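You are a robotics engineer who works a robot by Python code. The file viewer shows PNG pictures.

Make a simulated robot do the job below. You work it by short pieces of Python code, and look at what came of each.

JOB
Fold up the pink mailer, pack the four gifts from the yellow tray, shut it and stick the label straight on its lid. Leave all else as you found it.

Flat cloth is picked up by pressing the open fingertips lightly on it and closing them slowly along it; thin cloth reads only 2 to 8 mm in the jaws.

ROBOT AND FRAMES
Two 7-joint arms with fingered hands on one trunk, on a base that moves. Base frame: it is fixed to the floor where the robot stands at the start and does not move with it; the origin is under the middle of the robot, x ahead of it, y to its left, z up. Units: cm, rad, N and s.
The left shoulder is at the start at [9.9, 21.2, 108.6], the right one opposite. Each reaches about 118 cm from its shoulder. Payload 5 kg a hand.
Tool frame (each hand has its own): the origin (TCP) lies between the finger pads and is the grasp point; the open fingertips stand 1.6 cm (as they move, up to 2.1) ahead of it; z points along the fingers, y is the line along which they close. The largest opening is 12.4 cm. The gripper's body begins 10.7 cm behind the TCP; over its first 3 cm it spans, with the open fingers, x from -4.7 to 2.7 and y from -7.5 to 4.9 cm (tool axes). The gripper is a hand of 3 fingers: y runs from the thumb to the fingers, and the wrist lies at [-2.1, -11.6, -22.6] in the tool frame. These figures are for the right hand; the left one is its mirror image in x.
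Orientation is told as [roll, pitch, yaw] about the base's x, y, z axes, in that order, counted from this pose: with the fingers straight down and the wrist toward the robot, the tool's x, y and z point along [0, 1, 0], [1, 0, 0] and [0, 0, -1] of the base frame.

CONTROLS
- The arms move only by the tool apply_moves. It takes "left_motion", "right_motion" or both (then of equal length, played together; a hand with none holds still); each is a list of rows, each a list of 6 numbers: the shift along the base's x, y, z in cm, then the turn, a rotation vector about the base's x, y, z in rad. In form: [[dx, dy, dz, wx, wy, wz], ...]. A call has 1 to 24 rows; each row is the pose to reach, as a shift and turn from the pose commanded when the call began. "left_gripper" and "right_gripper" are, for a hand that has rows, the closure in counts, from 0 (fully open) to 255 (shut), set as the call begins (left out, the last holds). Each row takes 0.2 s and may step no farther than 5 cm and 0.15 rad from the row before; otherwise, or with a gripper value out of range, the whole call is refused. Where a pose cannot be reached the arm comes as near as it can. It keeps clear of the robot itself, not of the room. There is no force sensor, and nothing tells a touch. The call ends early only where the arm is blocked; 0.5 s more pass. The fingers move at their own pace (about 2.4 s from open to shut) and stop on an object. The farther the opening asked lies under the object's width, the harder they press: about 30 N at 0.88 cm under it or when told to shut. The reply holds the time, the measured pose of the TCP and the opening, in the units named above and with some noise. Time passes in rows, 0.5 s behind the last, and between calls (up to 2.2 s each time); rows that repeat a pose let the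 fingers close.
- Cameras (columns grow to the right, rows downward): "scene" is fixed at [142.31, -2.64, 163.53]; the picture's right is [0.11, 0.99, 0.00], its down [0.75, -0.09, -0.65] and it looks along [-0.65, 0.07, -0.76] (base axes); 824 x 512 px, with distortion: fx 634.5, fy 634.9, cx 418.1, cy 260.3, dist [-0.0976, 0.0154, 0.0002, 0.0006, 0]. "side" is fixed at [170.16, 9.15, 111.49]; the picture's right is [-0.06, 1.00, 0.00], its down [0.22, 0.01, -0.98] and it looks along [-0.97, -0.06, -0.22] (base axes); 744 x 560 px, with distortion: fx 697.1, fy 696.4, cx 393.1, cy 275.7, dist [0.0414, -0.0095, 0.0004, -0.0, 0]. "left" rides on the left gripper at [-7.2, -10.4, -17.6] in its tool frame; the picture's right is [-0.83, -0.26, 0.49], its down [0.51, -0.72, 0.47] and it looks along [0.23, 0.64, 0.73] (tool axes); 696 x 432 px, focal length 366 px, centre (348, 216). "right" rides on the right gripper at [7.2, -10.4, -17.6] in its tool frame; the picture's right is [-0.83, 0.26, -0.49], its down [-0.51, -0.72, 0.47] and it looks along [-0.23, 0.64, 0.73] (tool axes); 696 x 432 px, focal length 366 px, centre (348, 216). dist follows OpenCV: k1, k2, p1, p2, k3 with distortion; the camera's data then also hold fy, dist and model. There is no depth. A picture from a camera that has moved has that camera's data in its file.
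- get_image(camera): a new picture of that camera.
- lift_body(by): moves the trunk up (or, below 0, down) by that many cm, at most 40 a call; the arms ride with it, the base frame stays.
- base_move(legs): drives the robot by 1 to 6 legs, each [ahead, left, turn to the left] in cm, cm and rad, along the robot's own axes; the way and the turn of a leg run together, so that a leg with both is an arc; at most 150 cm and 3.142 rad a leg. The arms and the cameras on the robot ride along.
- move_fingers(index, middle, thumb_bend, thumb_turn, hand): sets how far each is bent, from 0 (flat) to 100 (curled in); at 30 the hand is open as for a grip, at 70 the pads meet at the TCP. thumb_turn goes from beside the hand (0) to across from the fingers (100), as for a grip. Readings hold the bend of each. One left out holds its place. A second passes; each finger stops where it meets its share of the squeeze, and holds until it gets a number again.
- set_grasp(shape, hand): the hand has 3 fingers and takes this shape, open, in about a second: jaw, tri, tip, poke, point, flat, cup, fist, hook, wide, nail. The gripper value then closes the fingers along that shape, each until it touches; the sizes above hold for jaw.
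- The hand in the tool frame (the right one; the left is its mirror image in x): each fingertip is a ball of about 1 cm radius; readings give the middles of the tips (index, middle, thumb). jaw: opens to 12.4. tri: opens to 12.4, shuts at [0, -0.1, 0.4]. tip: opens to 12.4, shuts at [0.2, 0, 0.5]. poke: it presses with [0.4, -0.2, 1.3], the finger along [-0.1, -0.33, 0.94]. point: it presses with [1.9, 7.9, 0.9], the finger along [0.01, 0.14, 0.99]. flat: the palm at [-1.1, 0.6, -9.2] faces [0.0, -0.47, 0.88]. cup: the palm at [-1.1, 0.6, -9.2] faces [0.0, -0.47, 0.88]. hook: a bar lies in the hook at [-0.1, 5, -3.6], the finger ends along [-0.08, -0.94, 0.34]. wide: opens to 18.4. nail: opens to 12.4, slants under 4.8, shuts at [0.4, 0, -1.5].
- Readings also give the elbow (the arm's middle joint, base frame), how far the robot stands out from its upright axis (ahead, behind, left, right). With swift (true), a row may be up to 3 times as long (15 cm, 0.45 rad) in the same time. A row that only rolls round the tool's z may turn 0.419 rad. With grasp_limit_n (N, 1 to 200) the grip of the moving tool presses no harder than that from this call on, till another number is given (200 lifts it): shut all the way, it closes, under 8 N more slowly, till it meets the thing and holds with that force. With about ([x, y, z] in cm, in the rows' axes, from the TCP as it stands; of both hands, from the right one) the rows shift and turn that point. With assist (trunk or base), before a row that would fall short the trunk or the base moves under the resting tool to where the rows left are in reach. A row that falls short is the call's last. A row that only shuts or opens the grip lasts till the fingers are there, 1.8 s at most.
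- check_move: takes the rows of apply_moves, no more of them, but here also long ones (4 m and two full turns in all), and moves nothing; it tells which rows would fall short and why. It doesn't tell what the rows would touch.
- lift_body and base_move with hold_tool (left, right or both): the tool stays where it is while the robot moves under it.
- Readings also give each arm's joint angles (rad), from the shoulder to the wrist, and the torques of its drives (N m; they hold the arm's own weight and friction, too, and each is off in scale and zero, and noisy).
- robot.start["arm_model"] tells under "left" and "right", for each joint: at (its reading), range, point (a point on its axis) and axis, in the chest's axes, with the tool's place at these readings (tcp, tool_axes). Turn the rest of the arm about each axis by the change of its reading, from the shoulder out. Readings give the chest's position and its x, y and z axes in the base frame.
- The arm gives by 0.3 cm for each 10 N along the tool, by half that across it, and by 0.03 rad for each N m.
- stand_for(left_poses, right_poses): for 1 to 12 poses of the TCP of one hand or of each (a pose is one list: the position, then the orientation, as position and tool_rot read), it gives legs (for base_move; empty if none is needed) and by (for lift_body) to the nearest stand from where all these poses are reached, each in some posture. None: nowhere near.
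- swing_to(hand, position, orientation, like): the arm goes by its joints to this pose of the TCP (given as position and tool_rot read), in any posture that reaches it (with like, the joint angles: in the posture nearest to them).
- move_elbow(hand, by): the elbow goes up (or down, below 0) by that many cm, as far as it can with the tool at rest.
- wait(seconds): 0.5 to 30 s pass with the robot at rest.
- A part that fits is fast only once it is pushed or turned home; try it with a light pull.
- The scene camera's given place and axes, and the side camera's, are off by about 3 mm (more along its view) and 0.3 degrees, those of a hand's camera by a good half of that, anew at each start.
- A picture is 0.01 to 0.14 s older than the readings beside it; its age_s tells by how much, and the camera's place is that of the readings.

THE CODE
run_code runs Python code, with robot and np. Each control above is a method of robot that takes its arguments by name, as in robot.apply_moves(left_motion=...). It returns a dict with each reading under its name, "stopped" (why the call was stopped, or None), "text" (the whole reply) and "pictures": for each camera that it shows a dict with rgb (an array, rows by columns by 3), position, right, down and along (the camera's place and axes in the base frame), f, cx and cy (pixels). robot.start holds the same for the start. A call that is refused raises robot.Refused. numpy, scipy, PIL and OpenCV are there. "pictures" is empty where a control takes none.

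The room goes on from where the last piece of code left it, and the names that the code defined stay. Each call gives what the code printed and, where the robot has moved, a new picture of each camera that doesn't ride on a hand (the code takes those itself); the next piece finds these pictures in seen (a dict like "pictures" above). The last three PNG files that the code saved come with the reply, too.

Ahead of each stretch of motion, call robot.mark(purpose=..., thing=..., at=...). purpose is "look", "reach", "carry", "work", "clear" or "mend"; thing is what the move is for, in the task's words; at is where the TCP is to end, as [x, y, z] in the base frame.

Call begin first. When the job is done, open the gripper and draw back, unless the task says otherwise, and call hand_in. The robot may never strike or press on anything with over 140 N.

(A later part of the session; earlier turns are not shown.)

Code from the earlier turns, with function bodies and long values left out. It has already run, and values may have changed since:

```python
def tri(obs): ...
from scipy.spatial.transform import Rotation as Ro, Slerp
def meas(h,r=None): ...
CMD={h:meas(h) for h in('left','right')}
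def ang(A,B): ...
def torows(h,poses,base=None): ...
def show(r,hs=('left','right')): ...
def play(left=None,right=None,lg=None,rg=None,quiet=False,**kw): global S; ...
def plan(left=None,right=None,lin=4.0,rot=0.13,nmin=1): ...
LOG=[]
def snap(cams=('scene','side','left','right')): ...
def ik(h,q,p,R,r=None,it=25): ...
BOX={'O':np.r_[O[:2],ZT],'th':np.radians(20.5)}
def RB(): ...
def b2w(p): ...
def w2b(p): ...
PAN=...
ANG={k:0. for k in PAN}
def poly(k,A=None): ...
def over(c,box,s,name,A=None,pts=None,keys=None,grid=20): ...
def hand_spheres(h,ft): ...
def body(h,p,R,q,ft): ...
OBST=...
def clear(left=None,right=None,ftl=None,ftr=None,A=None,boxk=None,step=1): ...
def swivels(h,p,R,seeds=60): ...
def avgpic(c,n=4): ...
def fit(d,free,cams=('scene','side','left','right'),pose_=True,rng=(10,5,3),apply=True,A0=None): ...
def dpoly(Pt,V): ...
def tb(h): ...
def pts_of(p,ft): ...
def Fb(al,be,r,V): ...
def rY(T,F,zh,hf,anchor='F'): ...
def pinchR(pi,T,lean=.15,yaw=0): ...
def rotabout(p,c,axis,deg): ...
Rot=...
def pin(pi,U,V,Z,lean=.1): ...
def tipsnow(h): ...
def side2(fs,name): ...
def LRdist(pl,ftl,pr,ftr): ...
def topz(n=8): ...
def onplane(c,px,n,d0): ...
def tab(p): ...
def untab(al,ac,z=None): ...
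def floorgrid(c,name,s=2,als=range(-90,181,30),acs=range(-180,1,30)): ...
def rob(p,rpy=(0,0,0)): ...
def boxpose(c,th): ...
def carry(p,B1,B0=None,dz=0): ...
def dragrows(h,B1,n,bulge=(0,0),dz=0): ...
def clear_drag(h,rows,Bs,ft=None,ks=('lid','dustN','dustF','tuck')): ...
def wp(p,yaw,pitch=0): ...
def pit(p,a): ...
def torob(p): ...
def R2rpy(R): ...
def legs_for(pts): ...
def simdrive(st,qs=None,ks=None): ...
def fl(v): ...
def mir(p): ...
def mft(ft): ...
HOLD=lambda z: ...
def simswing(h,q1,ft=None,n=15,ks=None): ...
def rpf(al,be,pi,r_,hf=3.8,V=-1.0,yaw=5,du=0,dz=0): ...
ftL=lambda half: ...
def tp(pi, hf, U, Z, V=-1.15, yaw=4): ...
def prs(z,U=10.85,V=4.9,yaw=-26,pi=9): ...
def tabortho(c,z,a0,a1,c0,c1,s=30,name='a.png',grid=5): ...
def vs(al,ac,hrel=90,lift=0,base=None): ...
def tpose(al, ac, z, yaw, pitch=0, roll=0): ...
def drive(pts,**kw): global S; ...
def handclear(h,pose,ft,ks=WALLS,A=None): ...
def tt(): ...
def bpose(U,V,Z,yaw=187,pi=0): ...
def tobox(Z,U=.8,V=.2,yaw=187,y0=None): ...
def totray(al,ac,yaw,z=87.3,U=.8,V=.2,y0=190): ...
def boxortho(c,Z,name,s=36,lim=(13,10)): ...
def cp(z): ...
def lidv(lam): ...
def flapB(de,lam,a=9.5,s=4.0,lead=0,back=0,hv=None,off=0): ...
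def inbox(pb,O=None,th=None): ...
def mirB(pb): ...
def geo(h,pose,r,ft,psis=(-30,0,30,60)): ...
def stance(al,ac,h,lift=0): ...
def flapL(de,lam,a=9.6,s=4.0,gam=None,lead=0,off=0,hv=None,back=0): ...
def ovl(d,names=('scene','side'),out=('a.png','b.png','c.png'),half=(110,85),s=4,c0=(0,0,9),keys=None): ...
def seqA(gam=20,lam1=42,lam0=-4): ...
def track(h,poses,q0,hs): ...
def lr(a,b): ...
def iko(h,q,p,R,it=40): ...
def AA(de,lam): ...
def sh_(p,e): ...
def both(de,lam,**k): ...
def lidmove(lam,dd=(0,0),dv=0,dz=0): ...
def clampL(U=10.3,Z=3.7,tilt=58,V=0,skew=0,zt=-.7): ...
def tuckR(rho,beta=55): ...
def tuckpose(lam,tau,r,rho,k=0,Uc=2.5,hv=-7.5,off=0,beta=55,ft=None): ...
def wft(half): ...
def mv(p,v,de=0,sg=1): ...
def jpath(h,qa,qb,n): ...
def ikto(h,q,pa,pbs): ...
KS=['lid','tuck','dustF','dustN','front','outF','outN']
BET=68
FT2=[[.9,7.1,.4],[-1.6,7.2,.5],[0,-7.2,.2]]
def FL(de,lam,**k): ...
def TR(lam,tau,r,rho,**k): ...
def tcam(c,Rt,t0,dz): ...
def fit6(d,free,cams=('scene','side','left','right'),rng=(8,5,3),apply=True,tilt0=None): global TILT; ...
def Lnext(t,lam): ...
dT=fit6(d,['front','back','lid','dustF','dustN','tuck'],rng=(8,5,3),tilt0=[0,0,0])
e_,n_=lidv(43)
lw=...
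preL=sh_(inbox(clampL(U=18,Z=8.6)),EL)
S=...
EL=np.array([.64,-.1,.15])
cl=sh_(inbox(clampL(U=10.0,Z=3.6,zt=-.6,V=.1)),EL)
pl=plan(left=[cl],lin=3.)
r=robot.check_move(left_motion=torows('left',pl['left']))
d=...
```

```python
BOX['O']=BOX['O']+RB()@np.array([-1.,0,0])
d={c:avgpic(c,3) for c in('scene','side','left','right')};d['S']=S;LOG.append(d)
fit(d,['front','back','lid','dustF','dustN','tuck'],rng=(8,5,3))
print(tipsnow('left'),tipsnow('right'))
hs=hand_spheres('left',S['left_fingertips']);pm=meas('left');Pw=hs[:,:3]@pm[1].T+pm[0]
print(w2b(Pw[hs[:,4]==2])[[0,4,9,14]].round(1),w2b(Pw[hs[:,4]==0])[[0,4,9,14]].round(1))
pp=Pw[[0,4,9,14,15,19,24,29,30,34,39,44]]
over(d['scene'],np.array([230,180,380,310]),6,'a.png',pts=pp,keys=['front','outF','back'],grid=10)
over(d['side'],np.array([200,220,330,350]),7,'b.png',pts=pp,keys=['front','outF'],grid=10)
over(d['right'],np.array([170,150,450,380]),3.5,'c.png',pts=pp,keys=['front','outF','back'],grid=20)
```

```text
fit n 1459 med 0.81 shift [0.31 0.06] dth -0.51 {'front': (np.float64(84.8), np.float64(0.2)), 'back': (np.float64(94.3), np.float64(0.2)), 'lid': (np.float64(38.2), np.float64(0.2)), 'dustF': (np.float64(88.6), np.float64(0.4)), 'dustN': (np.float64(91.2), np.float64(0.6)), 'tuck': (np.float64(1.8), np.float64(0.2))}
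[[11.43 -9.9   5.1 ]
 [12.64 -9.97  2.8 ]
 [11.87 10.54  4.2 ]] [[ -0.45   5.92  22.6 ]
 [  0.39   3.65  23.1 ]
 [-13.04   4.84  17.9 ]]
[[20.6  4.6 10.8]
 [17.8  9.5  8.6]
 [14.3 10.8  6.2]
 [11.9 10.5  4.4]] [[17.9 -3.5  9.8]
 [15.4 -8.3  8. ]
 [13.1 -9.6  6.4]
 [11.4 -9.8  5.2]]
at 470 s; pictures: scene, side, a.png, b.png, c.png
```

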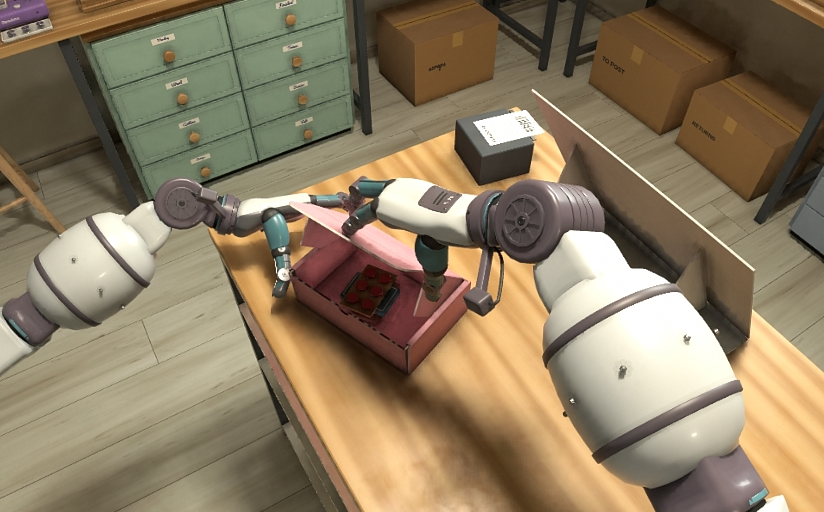

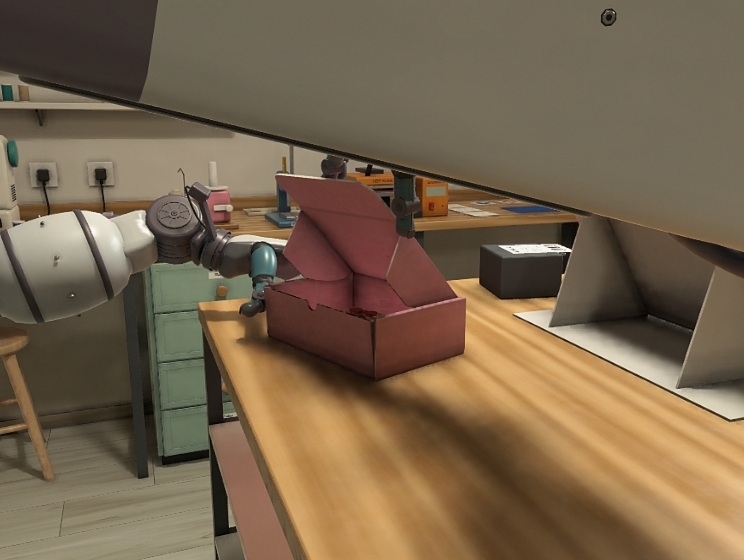

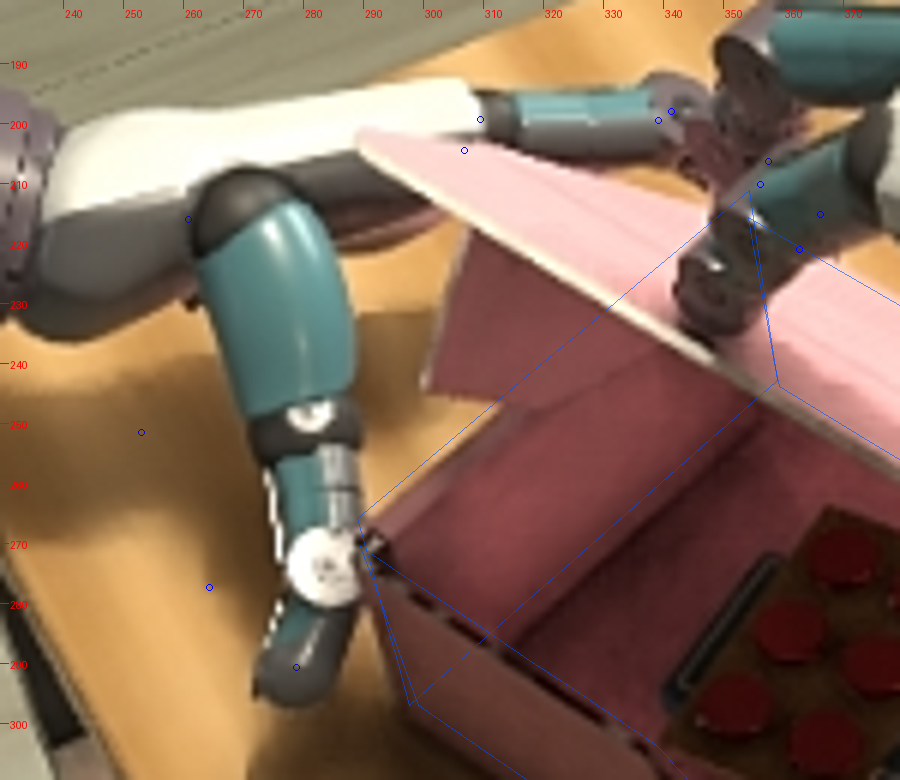

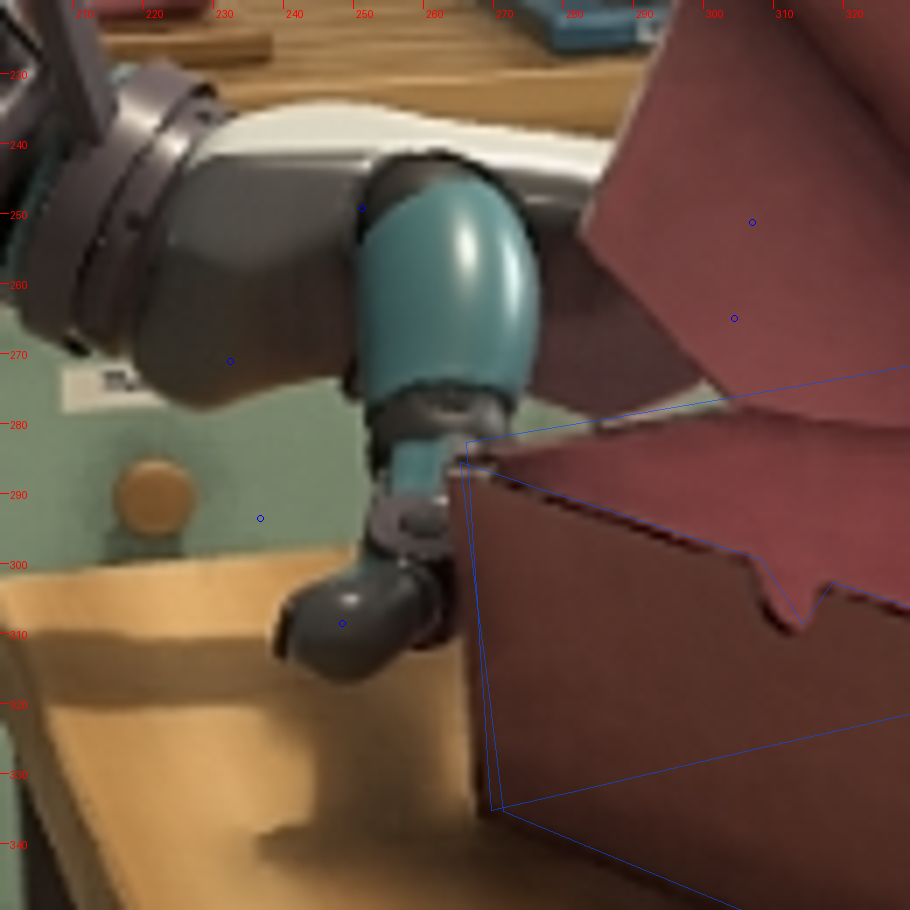

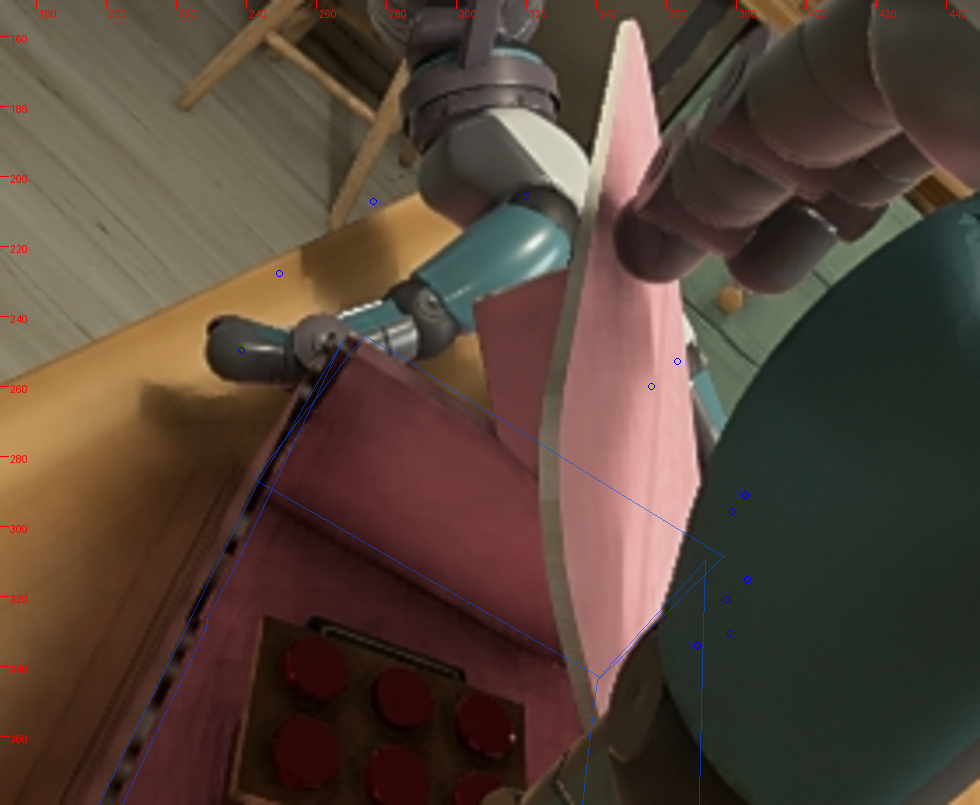

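```python
pm=meas('left')
for nm,o in(('base',[(270,215),(261,249),(323,213)]),('mcp',[(280,251),(262,281),(289,241)]),('ip',[(283,275),(257,301),(261,249)])):
    X,res=tri([(d[c],*uv) for c,uv in zip(('scene','side','right'),o)]);print(nm,w2b(X).round(1),(pm[1].T@(X-pm[0])).round(1),res)
def stopL(lean=15,tilt=0,U=0,V=-8.5,Z=5.6,yaw=0):
    z=np.array([0,0,-1.]);y=np.array([-1.,0,0]);R=np.c_[np.cross(y,z),y,z]
    R=Rot.from_euler('z',yaw,degrees=True).as_matrix()@Rot.from_euler('x',lean,degrees=True).as_matrix()@Rot.from_euler('y',tilt,degrees=True).as_matrix()@R
    return np.array([U,V,Z])-R@np.array([-.5,0,.4]),R
for lean in(8,15,22):
  for tilt in(0,15,30):
    pb=stopL(lean,tilt);p=inbox(pb);sw=swivels('left',*p,seeds=24)
    print(lean,tilt,pb[1][:,2].round(2),[(round(float(a),2),b.round(1).tolist(),c.round(0).tolist()) for a,b,c in sw[:2]],handclear('left',p,ftL(5),ks=['back','lid'])[:2])
```

```text
base [19.4  3.8 10.9] [ -1.5  -3.5 -11.8] [0.15, 0.07, 0.19]
mcp [15.8  5.8  6.8] [ 0.  -5.5 -6.6] [0.08, 0.12, 0.2]
ip [13.4  8.2  4.9] [ 0.3 -7.9 -3.6] [0.13, 0.1, 0.13]
8 0 [ 0.    0.14 -0.99] [(0.72, [1.8, 0.7, -1.4, 1.2, -1.1, 1.3, 2.1], [32.0, 25.0, 32.0]), (0.68, [2.1, 0.7, -1.9, 1.2, -0.8, 1.1, 1.9], [32.0, 23.0, 40.0])] [('back', (0.1, 'index')), ('lid', (0.3, 'index'))]
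8 15 [-0.26  0.13 -0.96] [(0.83, [1.8, 0.8, -1.5, 1.2, -0.8, 1.2, 1.9], [34.0, 26.0, 31.0]), (0.72, [2.0, 0.8, -1.8, 1.2, -0.5, 1.1, 1.7], [34.0, 25.0, 37.0])] [('back', (0.3, 'index')), ('lid', (0.4, 'index'))]
8 30 [-0.5   0.12 -0.86] [(0.87, [1.8, 0.8, -1.7, 1.1, -0.3, 1.1, 1.6], [35.0, 27.0, 32.0]), (0.67, [1.4, 0.7, -0.9, 1.1, 2.2, -1.3, -1.3], [33.0, 30.0, 20.0])] [('back', (0.4, 'thumb')), ('lid', (0.6, 'index'))]
15 0 [ 0.    0.26 -0.97] [(0.54, [2.0, 0.6, -1.7, 1.1, 2.3, -1.3, -1.2], [30.0, 22.0, 37.0]), (0.52, [2.0, 0.6, -1.8, 1.1, 2.3, -1.3, -1.2], [29.0, 22.0, 37.0])] [('back', (0.1, 'index')), ('lid', (0.5, 'index'))]
15 15 [-0.26  0.25 -0.93] [(0.76, [1.9, 0.7, -1.6, 1.1, -0.6, 1.2, 1.9], [32.0, 24.0, 34.0]), (0.72, [2.0, 0.7, -1.8, 1.1, -0.5, 1.2, 1.8], [32.0, 24.0, 37.0])] [('back', (0.5, 'thumb')), ('lid', (0.6, 'index'))]
15 30 [-0.5   0.22 -0.84] [(0.79, [1.8, 0.7, -1.7, 1.1, -0.3, 1.2, 1.7], [34.0, 26.0, 32.0]), (0.61, [1.5, 0.7, -0.9, 1.1, 2.2, -1.4, -1.2], [31.0, 29.0, 20.0])] [('back', (0.1, 'thumb')), ('lid', (0.9, 'index'))]
22 0 [ 0.    0.37 -0.93] [(0.55, [2.1, 0.5, -2.0, 1.0, -0.5, 1.3, 1.9], [26.0, 20.0, 40.0]), (0.53, [1.9, 0.6, -1.7, 1.0, 2.3, -1.4, -1.1], [27.0, 21.0, 35.0])] [('back', (0.1, 'index')), ('lid', (0.7, 'index'))]
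22 15 [-0.26  0.36 -0.9 ] [(0.69, [2.0, 0.6, -1.9, 1.0, -0.4, 1.3, 1.8], [29.0, 22.0, 36.0]), (0.58, [1.8, 0.6, -1.4, 1.0, -0.8, 1.4, 2.0], [30.0, 24.0, 29.0])] [('back', (0.3, 'thumb')), ('lid', (0.8, 'index'))]
22 30 [-0.5   0.32 -0.8 ] [(0.71, [1.8, 0.7, -1.7, 1.0, -0.3, 1.3, 1.7], [32.0, 25.0, 32.0]), (0.71, [1.8, 0.7, -1.7, 1.0, -0.3, 1.3, 1.7], [32.0, 25.0, 31.0])] [('back', (-0.2, 'thumb')), ('lid', (1.2, 'index'))]
at 470 s; pictures: none, as the robot has not moved
```

```python
l0=CMD['left'];pS=sh_(inbox(stopL(13,4,U=.5,V=-11.5,Z=7.2)),EL)
sl=Slerp([0,1],Ro.from_matrix([l0[1],pS[1]]))
way=[(l0[0]-l0[1][:,2]*3+RB()@[1,0,0],l0[1]),(b2w((19,-6,12)),sl(.3).as_matrix()),(b2w((13,-14.5,12)),sl(.68).as_matrix()),pS]
pl=plan(left=way,lin=3.8,rot=.14);n=len(pl['left']);print(n)
clear(pl['left'],None,wft(7),S['right_fingertips'],boxk=KS+['back'])
for i,p in enumerate(pl['left']):
    hf=max(5.5,10.1-.5*i);print(i,w2b(p[0]).round(1),handclear('left',p,wft(hf),ks=KS+['back'])[:2],handclear('left',p,wft(10.1),ks=KS+['back'])[:1])
r=robot.check_move(left_motion=torows('left',pl['left']));print(r['text'][:300])
```

```text
14
left q [ 1.53  0.44 -0.6   0.97  1.51 -1.75 -1.08] elbow [ 81.55 -32.55 102.58]
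{'l:table': (2.0, 'middle', 0), 'l:lid': (2.5, 'index', 0), 'l:tuck': (1.7, 'fore', 13), 'l:dustF': (2.5, 'index', 0), 'l:dustN': (5.7, 'index', 13), 'l:front': (1.4, 'thumb', 0), 'l:outF': (0.2, 'index', 0), 'l:outN': (5.9, 'index', 13), 'l:back': (0.7, 'index', 0), 'L-R': (9.4, 'fore', 'middle', 13)}
0 [13.8 -0.4  4.6] [('outF', (3.0, 'thumb')), ('front', (3.2, 'thumb'))] [('outF', (3.0, 'thumb'))]
1 [15.2 -1.7  6.4] [('outF', (3.8, 'index')), ('back', (4.7, 'index'))] [('outF', (4.4, 'index'))]
2 [16.5 -3.1  8.3] [('outF', (5.0, 'index')), ('back', (5.9, 'index'))] [('outF', (6.2, 'index'))]
3 [17.8 -4.6 10.2] [('outF', (6.5, 'index')), ('back', (7.3, 'index'))] [('outF', (8.3, 'index'))]
4 [19.  -6.1 12. ] [('outF', (8.0, 'index')), ('back', (8.8, 'index'))] [('outF', (10.3, 'index'))]
5 [17.7 -7.8 12. ] [('outF', (7.8, 'index')), ('back', (8.4, 'index'))] [('outF', (10.8, 'index'))]
6 [16.5 -9.5 12. ] [('outF', (7.9, 'index')), ('lid', (8.5, 'index'))] [('outF', (11.5, 'thumb'))]
7 [ 15.3 -11.3  12. ] [('outF', (7.3, 'thumb')), ('back', (7.9, 'thumb'))] [('outF', (11.1, 'thumb'))]
8 [ 14.1 -13.   12. ] [('outF', (6.5, 'thumb')), ('back', (7.3, 'thumb'))] [('outF', (10.6, 'thumb'))]
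9 [ 12.6 -14.4  11.9] [('outF', (6.3, 'thumb')), ('back', (7.1, 'thumb'))] [('outF', (10.1, 'thumb'))]
10 [  9.7 -14.   10.7] [('outF', (4.3, 'thumb')), ('back', (5.2, 'thumb'))] [('outF', (7.7, 'thumb'))]
11 [  6.8 -13.5   9.6] [('outF', (3.5, 'thumb')), ('back', (4.2, 'thumb'))] [('outF', (5.6, 'thumb'))]
12 [  3.8 -13.1   8.5] [('lid', (4.3, 'thumb')), ('outF', (4.3, 'thumb'))] [('outF', (4.3, 'thumb'))]
13 [  0.9 -12.6   7.3] [('lid', (3.8, 'index')), ('back', (3.8, 'index'))] [('outF', (4.3, 'thumb'))]
every row is in reach
left fingertips at the last pose, as now bent (base frame): [[78.8, 14.4, 92.3], [77.2, 16.2, 91.6], [63.9, 0.4, 90.8]]
at 472 s; pictures: scene, side
```

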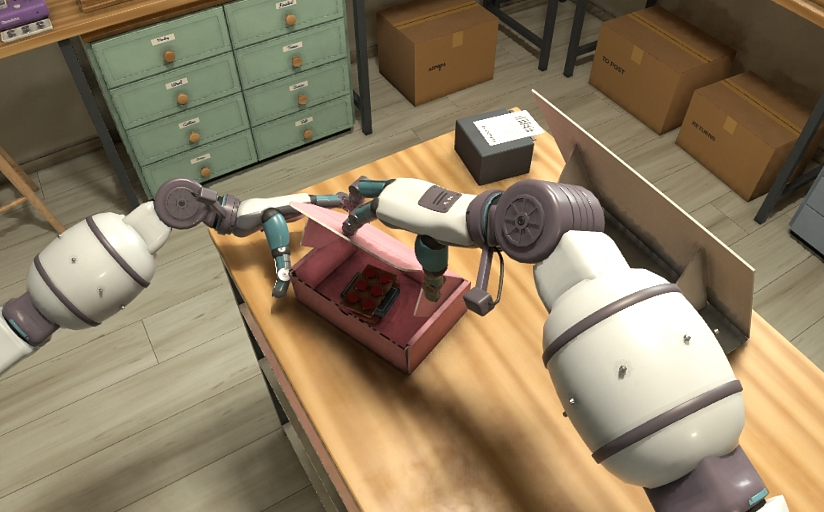

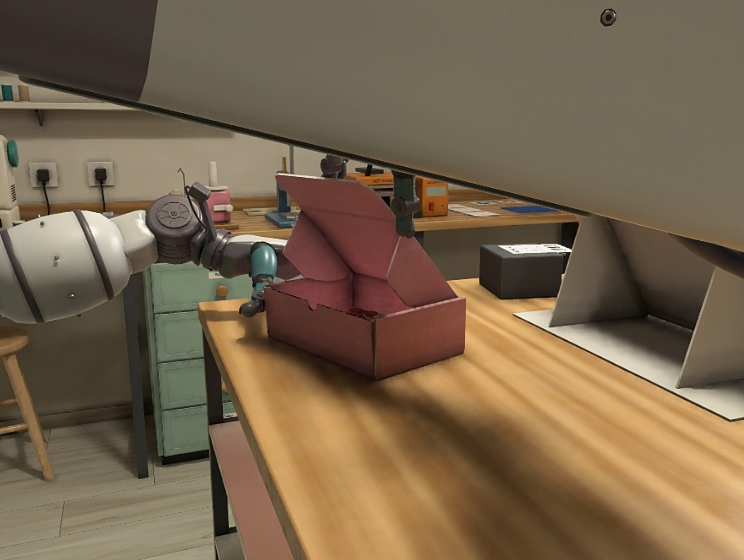

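```python
pS=sh_(inbox(stopL(12,9,U=.5,V=-11.5,Z=7.2)),EL)
sl=Slerp([0,1],Ro.from_matrix([l0[1],pS[1]]))
w1=[(l0[0]-l0[1][:,2]*3+RB()@[1,0,0],l0[1]),(b2w((19,-6,12)),sl(.3).as_matrix()),(b2w((14.5,-14,12)),sl(.62).as_matrix())]
pl=plan(left=w1,lin=3.8,rot=.14);print(len(pl['left']))
clear(pl['left'],None,wft(9),S['right_fingertips'],boxk=KS+['back'])
r=robot.check_move(left_motion=torows('left',pl['left']));print(r['text'][:60])
if r['text'].startswith('every row'):
    robot.mark(purpose='reach',thing='back wall of the pink mailer, to back it up',at=pS[0].tolist())
    play(pl['left'][:2])
    play(pl['left'][2:],lg=135)
    print(S['left_fingertips'],S['left_joint angles'])
    clear(plan(left=[pS])['left'],None,S['left_fingertips'],S['right_fingertips'],boxk=KS+['back'])
```

```text
9
left q [ 1.44  0.6  -0.35  0.92  1.68 -1.63 -0.73] elbow [ 79.26 -41.39 101.85]
{'l:table': (2.7, 'middle', 0), 'l:lid': (3.8, 'index', 0), 'l:dustF': (3.9, 'index', 0), 'l:front': (2.3, 'thumb', 0), 'l:outF': (2.0, 'thumb', 0), 'l:back': (2.8, 'index', 0), 'L-R': (21.2, 'thumb', 'index', 0)}
every row is in reach
left fingertips at the last pose, as n
left [ 69.16 -10.02  88.46] [-0.98 -0.05  2.26] err [ 0.63  0.06 -0.07] 0.009 w 18.34 [15.0, 16.0, 0.0, 100.0] elb [90.12, -64.85, 89.62]
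left [60.95 -1.19 94.2 ] [-0.54 -0.25  1.42] err [ 0.62 -0.3   0.1 ] 0.008 w 9.3 [42.0, 42.0, 38.0, 98.0] elb [79.37, -41.52, 101.2]
[[-0.85, 5.31, 0.55], [1.62, 5.38, 0.5], [0.04, -5.97, 0.4]] [1.421, 0.6, -0.332, 0.949, 1.669, -1.637, -0.709]
left q [ 1.49  0.44 -0.53  0.98  1.54 -1.73 -1.11] elbow [ 81.85 -33.44 101.34]
{'l:table': (5.0, 'thumb', 4), 'l:lid': (3.0, 'fore', 4), 'l:tuck': (2.4, 'fore', 4), 'l:dustF': (3.3, 'fore', 4), 'l:dustN': (7.0, 'index', 4), 'l:outF': (3.0, 'thumb', 2), 'l:outN': (7.3, 'index', 4), 'l:back': (3.7, 'thumb', 2), 'L-R': (10.4, 'fore', 'middle', 4)}
at 477 s; pictures: scene, side
```

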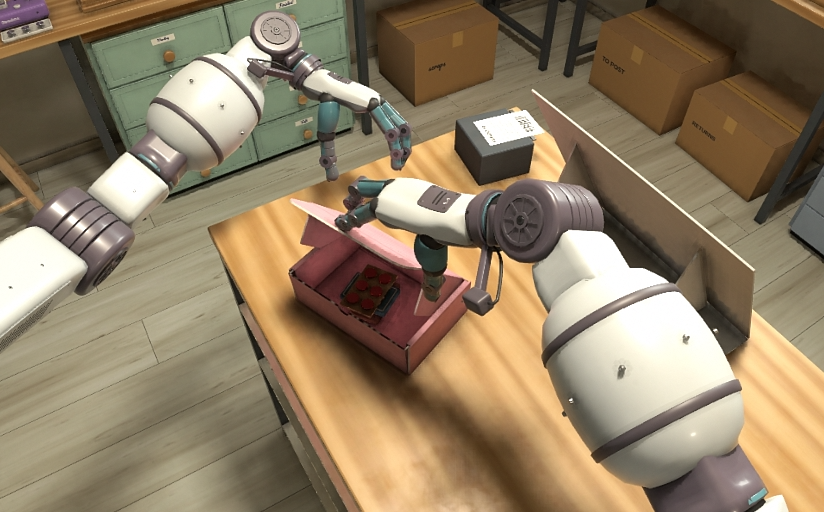

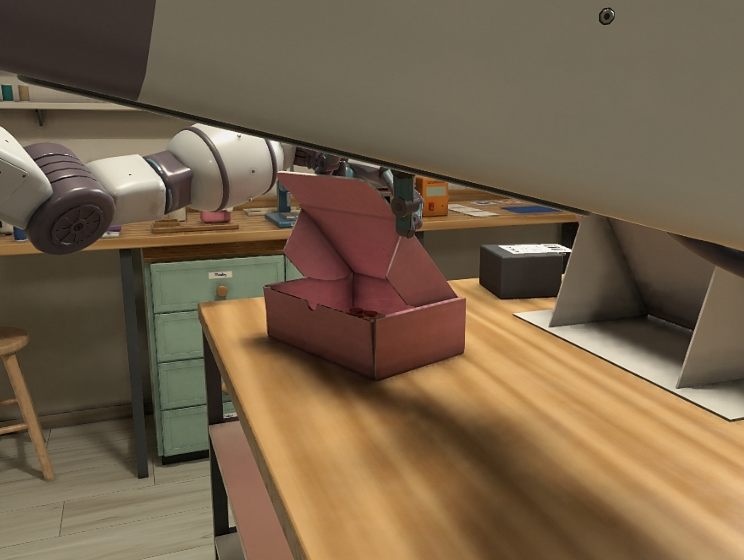

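```python
S=robot.move_elbow(hand='left',by=15);show(S);print(S['left_joint angles'])
pl=plan(left=[(b2w((8,-14,10)),Slerp([0,1],Ro.from_matrix([CMD['left'][1],pS[1]]))(.6).as_matrix()),pS],lin=3.5,rot=.14)
clear(pl['left'],None,S['left_fingertips'],S['right_fingertips'],boxk=KS+['back'])
r=robot.check_move(left_motion=torows('left',pl['left']));print(r['text'][:60])
if r['text'].startswith('every row') and S['left_elbow'][2]>110:
    play(pl['left'])
    d={c:avgpic(c,2) for c in('scene','side','left','right')};d['S']=S;LOG.append(d)
    fit(d,['front','back','lid','dustF','dustN','tuck'],rng=(8,5,3));ovl(d,('side','left','right'))
    print(tb('left'),tb('right'),S['right_fingertips'],poly('lid').round(2))
```

```text
left [60.91 -1.09 94.23] [-0.54 -0.25  1.42] err [ 0.58 -0.2   0.13] 0.007 w 8.6 [42.0, 42.0, 42.0, 99.0] elb [74.12, -47.13, 116.27]
right [ 88.41   0.8  102.89] [-0.04 -0.38 -2.32] err [-0.02  0.23 -0.1 ] 0.006 w 11.54 [37.0, 30.0, 34.0, 97.0] elb [143.4, 24.58, 110.69]
[1.883, 0.855, -1.559, 0.949, 2.602, -1.248, -0.96]
left q [ 1.92  0.64 -1.62  0.98  2.39 -1.31 -1.28] elbow [ 75.79 -37.21 116.7 ]
{'l:table': (5.1, 'thumb', 4), 'l:lid': (4.0, 'index', 4), 'l:dustF': (4.9, 'thumb', 3), 'l:dustN': (7.0, 'index', 4), 'l:outF': (4.0, 'thumb', 2), 'l:outN': (7.3, 'index', 4), 'l:back': (4.0, 'index', 4), 'L-R': (14.0, 'fore', 'middle', 4)}
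every row is in reach
left fingertips at the last pose, as n
left [71.44  7.61 89.34] [-0.22 -0.15  0.82] err [ 0.57 -0.14 -0.09] 0.005 w 8.6 [42.0, 42.0, 42.0, 99.0] elb [75.63, -37.7, 115.86]
fit n 1184 med 0.71 shift [-0.03  0.41] dth -0.07 {'front': (np.float64(87.6), np.float64(0.2)), 'back': (np.float64(91.3), np.float64(0.1)), 'lid': (np.float64(41.2), np.float64(0.2)), 'dustF': (np.float64(87.0), np.float64(0.8)), 'dustN': (np.float64(90.8), np.float64(0.5)), 'tuck': (np.float64(1.8), np.float64(0.3))}
[[ -4.64 -11.73   7.69]
 [ -4.62 -14.17   7.2 ]
 [  5.94 -12.24   6.02]] [[ -0.44   5.37  22.53]
 [  0.43   3.    23.09]
 [-13.06   4.24  17.99]] [[0.85, 6.21, 0.64], [-1.55, 7.15, 0.53], [0.09, -7.22, 0.13]] [[-10.55  -7.24   7.5 ]
 [ 10.55  -7.24   7.5 ]
 [ 10.55   2.52  18.16]
 [-10.55   2.52  18.16]]
at 482 s; pictures: scene, side, a.png, b.png, c.png
```

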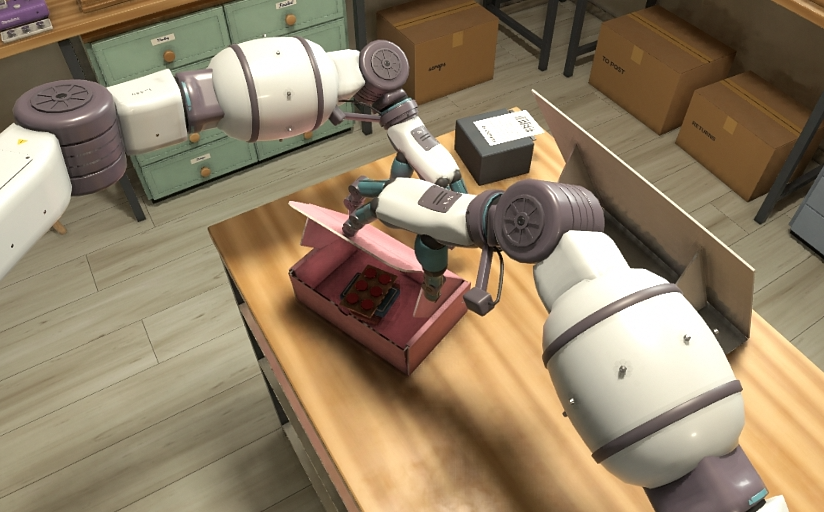

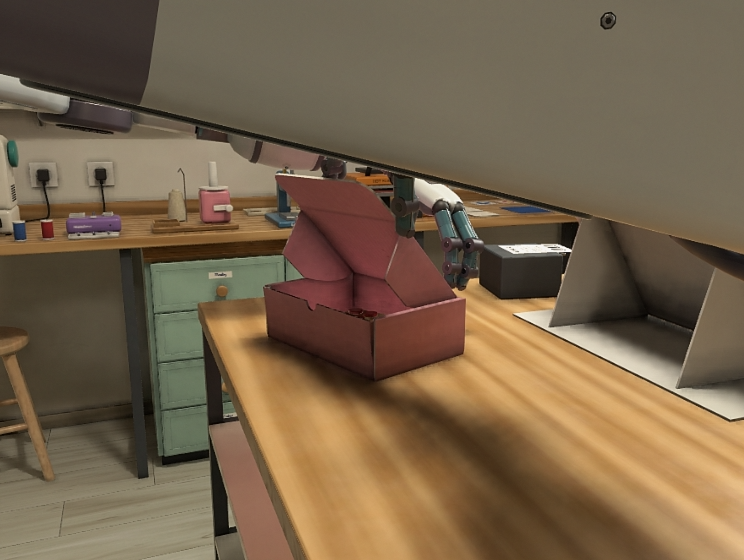

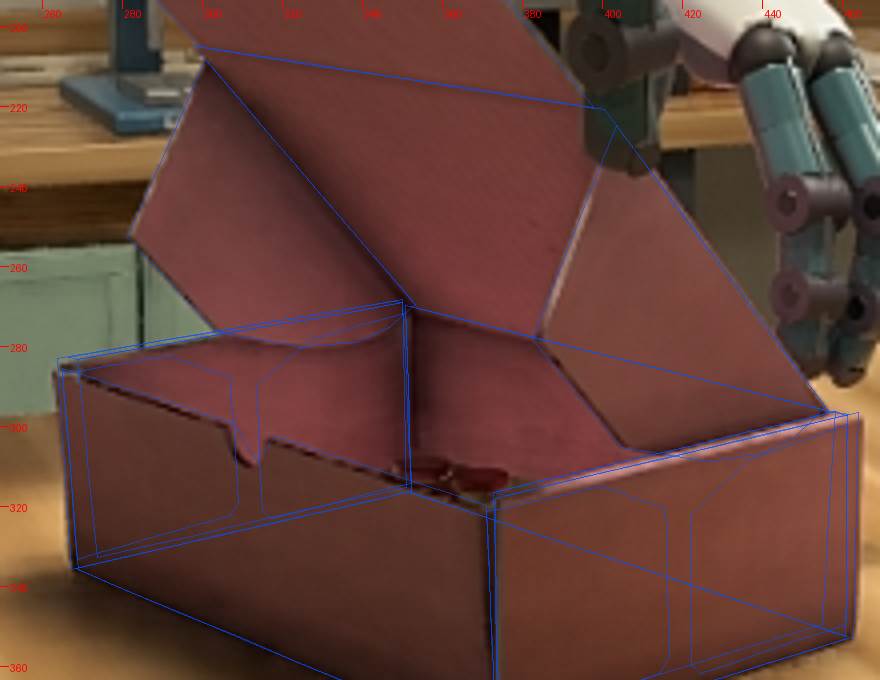

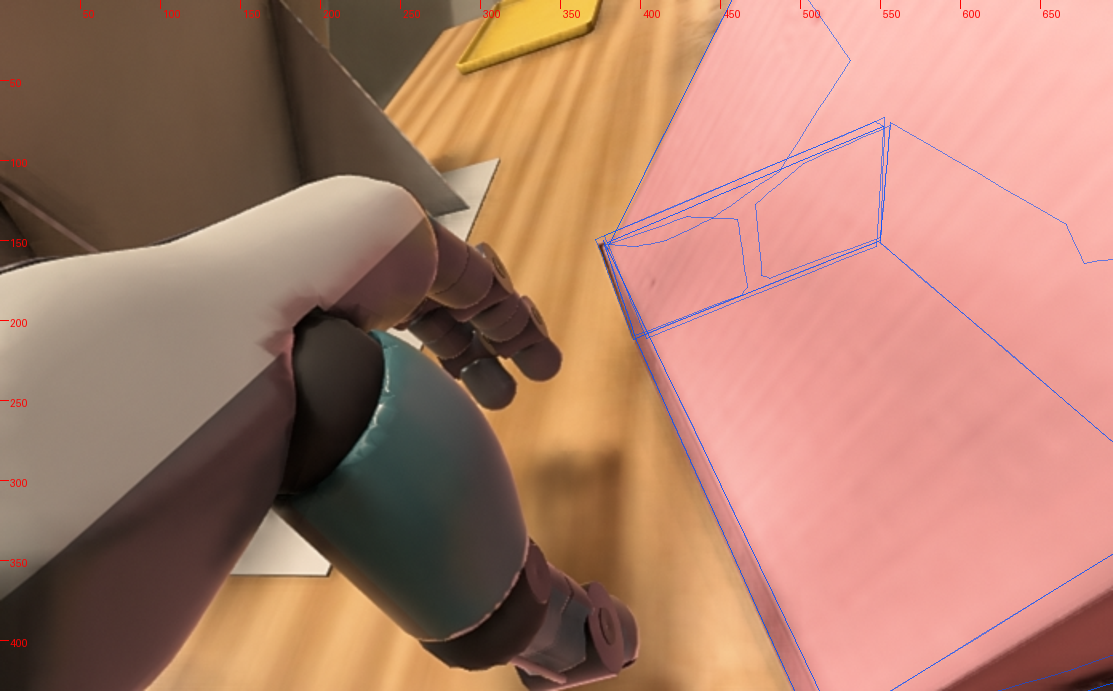

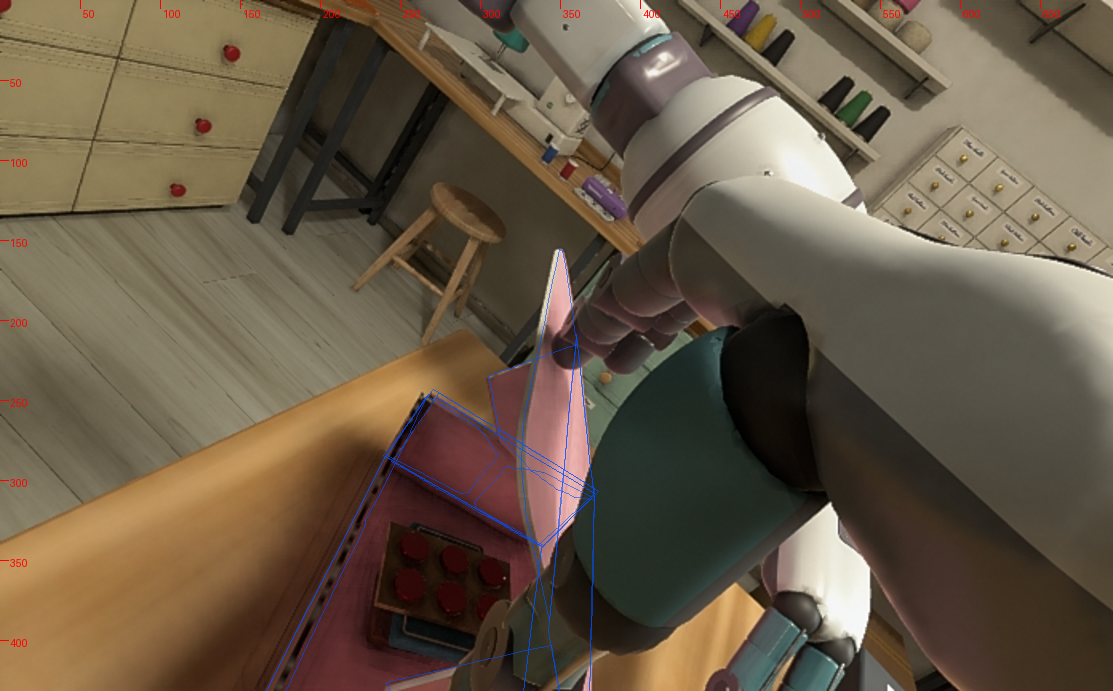

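```python
HV=-7.24;UC=-.4
ftI=[S['right_fingertips'][0],S['right_fingertips'][1],S['right_fingertips'][2]]
ER=meas('right')[0]-CMD['right'][0];print(ER)
def TR(lam,tau,r,rho,**k):
    k.setdefault('Uc',UC);k.setdefault('beta',BET);k.setdefault('hv',HV);k.setdefault('ft',ftI);return sh_(inbox(tuckpose(lam,tau,r,rho,**k)),ER)
p=TR(42.5,1.8,5.1,92.5);print(p[0]-CMD['right'][0],ang(p[1],CMD['right'][1]))
KEY=[(42.5,1.8,5.1,92.5),(50,6,5.1,104),(57,12,5.1,117),(60,21,5.1,129),(61,32,5.1,141),(61,45,5.05,151),(60.5,60,4.95,157),(60,75,4.8,160),(59.5,90,4.6,160),(59,104,4.4,160),(65,104,4.3,162),(72,104,4.2,165)]
Rs=[TR(*k) for k in KEY[1:]]
t_=tb('left');pL=rotabout(CMD['left'],t_[0],(0,0,1),1.8);pL=(pL[0]+RB()@np.array([0,-8.42-t_[0,1],6.0-t_[0,2]]),pL[1])
print(pts_of((pL[0]+meas('left')[0]-CMD['left'][0],pL[1]),S['left_fingertips']))
r=robot.check_move(right_motion=torows('right',Rs));print(r['text'][:400])
tr=track('right',[CMD['right']]+Rs,S['right_joint angles'],hand_spheres('right',ftI))
bl=body('left',*pL,ik('left',S['left_joint angles'],*pL)[0],S['left_fingertips'])
for k,b in zip(KEY,tr):
    A=dict(ANG);A.update(lid=k[0]-1.3,tuck=k[1]);o={}
    for nm in('table','board'): o[nm]=round(float((np.min([dpoly(b[2][:,:3],V) for V in OBST[nm]],0)-b[2][:,3]).min()),1)
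    print(k,b[0].round(1),'%.3f'%b[1],lr(bl,b[2]),o,handclear('right',TR(*k),ftI,ks=['lid','tuck','dustN','outN','front'],A=A)[:3],poly('tuck',A)[:,1:][np.argmax(np.array(PAN['tuck'][3])[:,1]**2)].round(1))
```

```text
[-0.02  0.19 -0.06]
[ 0.03 -0.06 -0.1 ] 0.020315509037546916
[[ -4.63  -8.42   6.01]
 [ -4.53 -10.85   5.53]
 [  5.96  -8.59   4.32]]
every row is in reach
right fingertips at the last pose, as now bent (base frame): [[86.7, -5.9, 89.9], [86.0, -6.5, 92.3], [92.3, 6.2, 89.4]]
(42.5, 1.8, 5.1, 92.5) [ 1.8  0.6 -1.2  1.8  1.9 -0.9 -0.7] 0.000 (12.6, 'palm', 'middle') {'table': 17.1, 'board': 21.2} [('tuck', (-0.2, 'index')), ('lid', (2.0, 'thumb')), ('dustN', (2.3, 'thumb'))] [ 7.2 22.9]
(50, 6, 5.1, 104) [ 1.7  0.6 -1.3  1.9  1.7 -0.7 -0.6] 0.000 (14.1, 'palm', 'middle') {'table': 15.2, 'board': 25.1} [('tuck', (-0.2, 'index')), ('lid', (2.0, 'thumb')), ('dustN', (2.2, 'thumb'))] [ 9.3 20.5]
(57, 12, 5.1, 117) [ 1.7  0.7 -1.3  2.1  1.4 -0.6 -0.6] 0.000 (15.8, 'palm', 'middle') {'table': 13.4, 'board': 28.6} [('tuck', (-0.1, 'index')), ('lid', (2.0, 'thumb')), ('dustN', (2.1, 'thumb'))] [11.1 17.8]
(60, 21, 5.1, 129) [ 1.6  0.7 -1.3  2.1  1.1 -0.6 -0.6] 0.001 (16.7, 'index', 'thumb') {'table': 12.4, 'board': 30.6} [('tuck', (-0.1, 'index')), ('lid', (2.0, 'thumb')), ('dustN', (2.0, 'thumb'))] [11.8 15.8]
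(61, 32, 5.1, 141) [ 1.5  0.7 -1.3  2.2  0.8 -0.5 -0.6] 0.001 (16.5, 'index', 'thumb') {'table': 11.9, 'board': 30.3} [('tuck', (-0.1, 'index')), ('dustN', (1.8, 'thumb')), ('lid', (2.0, 'thumb'))] [12.  14.1]
(61, 45, 5.05, 151) [ 1.4  0.7 -1.3  2.2  0.6 -0.5 -0.6] 0.000 (16.1, 'index', 'thumb') {'table': 11.1, 'board': 29.8} [('tuck', (-0.1, 'index')), ('dustN', (1.6, 'thumb')), ('lid', (2.1, 'thumb'))] [11.8 12.6]
(60.5, 60, 4.95, 157) [ 1.3  0.7 -1.2  2.2  0.5 -0.4 -0.6] 0.000 (15.5, 'index', 'thumb') {'table': 9.0, 'board': 29.0} [('tuck', (-0.0, 'index')), ('dustN', (1.4, 'thumb')), ('lid', (2.4, 'thumb'))] [11.1 11.2]
(60, 75, 4.8, 160) [ 1.3  0.7 -1.2  2.2  0.4 -0.4 -0.7] 0.000 (14.7, 'index', 'thumb') {'table': 8.0, 'board': 28.1} [('tuck', (0.0, 'index')), ('dustN', (1.3, 'thumb')), ('lid', (2.7, 'thumb'))] [10. 10.]
(59.5, 90, 4.6, 160) [ 1.3  0.7 -1.2  2.2  0.4 -0.4 -0.7] 0.000 (13.8, 'index', 'thumb') {'table': 7.6, 'board': 27.0} [('tuck', (0.0, 'index')), ('dustN', (1.3, 'thumb')), ('lid', (2.0, 'middle'))] [8.6 9. ]
(59, 104, 4.4, 160) [ 1.3  0.7 -1.3  2.1  0.4 -0.4 -0.7] 0.000 (12.9, 'index', 'thumb') {'table': 7.2, 'board': 26.0} [('tuck', (0.0, 'index')), ('dustN', (1.3, 'thumb')), ('lid', (1.4, 'middle'))] [7.1 8.5]
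(65, 104, 4.3, 162) [ 1.3  0.7 -1.2  2.1  0.4 -0.3 -0.7] 0.000 (13.0, 'index', 'thumb') {'table': 5.3, 'board': 25.7} [('tuck', (0.0, 'index')), ('outN', (0.8, 'thumb')), ('lid', (1.2, 'middle'))] [7.1 7. ]
(72, 104, 4.2, 165) [ 1.2  0.7 -1.2  2.1  0.3 -0.3 -0.7] 0.000 (13.0, 'index', 'thumb') {'table': 3.0, 'board': 25.4} [('front', (-0.2, 'index')), ('tuck', (0.0, 'middle')), ('outN', (0.3, 'thumb'))] [6.9 5.3]
at 484 s; pictures: scene, side
```

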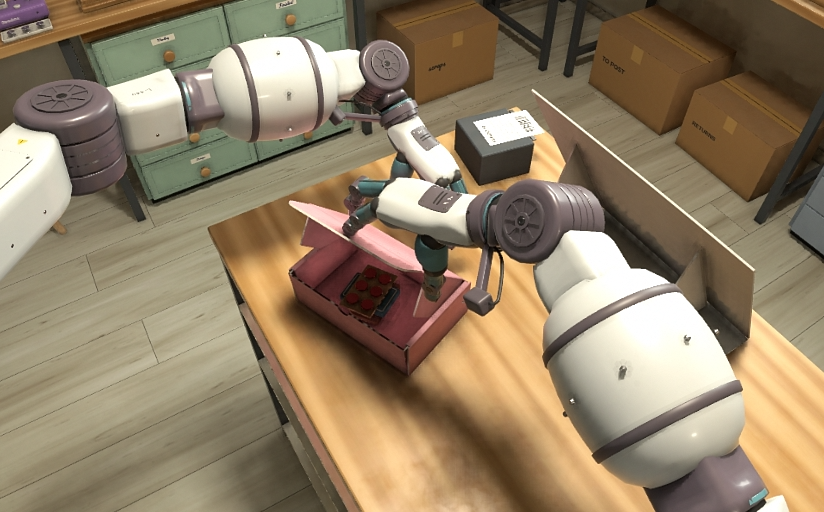

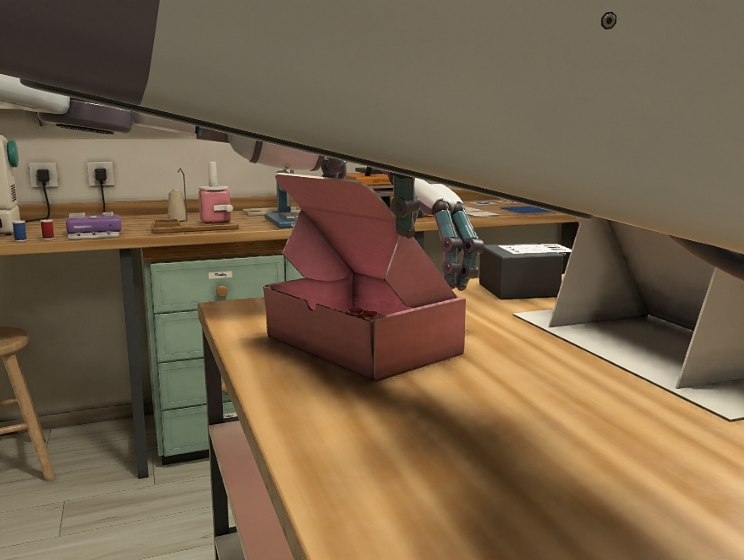

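```python
robot.mark(purpose='reach',thing='back wall of the pink mailer, to back it up',at=pL[0].tolist())
mid=(pL[0]+RB()@np.array([0,-1.2,0]),pL[1])
play([mid,pL])
robot.mark(purpose='work',thing='tuck flap of the pink mailer (fold it)',at=Rs[3][0].tolist())
def dens(keys_,step=6.):
    out=[]
    for a,b in zip(keys_[:-1],keys_[1:]):
        a,b=np.array(a,float),np.array(b,float);n=int(np.ceil(max(abs(b[0]-a[0])*1.5,abs(b[1]-a[1]),abs(b[3]-a[3]))/step))
        out+=[tuple(a+(b-a)*t) for t in np.linspace(0,1,n+1)[1:]]
    return out
ks=dens(KEY[:5],7.);print(len(ks))
play(right=[TR(*k) for k in ks])
ANG.update(lid=60,tuck=30)
d=snap();fit(d,['back','lid','tuck'],rng=(14,8,5,3));ovl(d,('side','scene','right'))
print(tb('left'),tb('right'),S['right_fingertips'])
```

```text
left [73.78  5.02 87.63] [-0.22 -0.15  0.85] err [ 0.46 -0.24 -0.11] 0.009 w 8.6 [42.0, 42.0, 42.0, 99.0] elb [74.9, -41.9, 114.88]
8
right [91.67 -2.54 96.97] [-0.92 -0.24 -2.05] err [ 0.24 -0.1   0.08] 0.007 w 11.58 [36.0, 30.0, 34.0, 97.0] elb [152.17, 23.05, 103.52]
fit n 765 med 0.73 shift [ 0.12 -0.13] dth 0.09 {'back': (np.float64(91.4), np.float64(0.2)), 'lid': (np.float64(67.8), np.float64(0.2)), 'tuck': (np.float64(8.0), np.float64(0.5))}
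[[ -4.71  -8.25   6.04]
 [ -4.63 -10.68   5.55]
 [  5.89  -8.5    4.39]] [[ -0.6   10.97  15.34]
 [  0.34   9.83  17.48]
 [-13.13   7.03  12.99]] [[0.83, 6.09, 0.61], [-1.55, 7.15, 0.53], [0.09, -7.22, 0.13]]
at 488 s; pictures: scene, side, a.png, b.png, c.png
```

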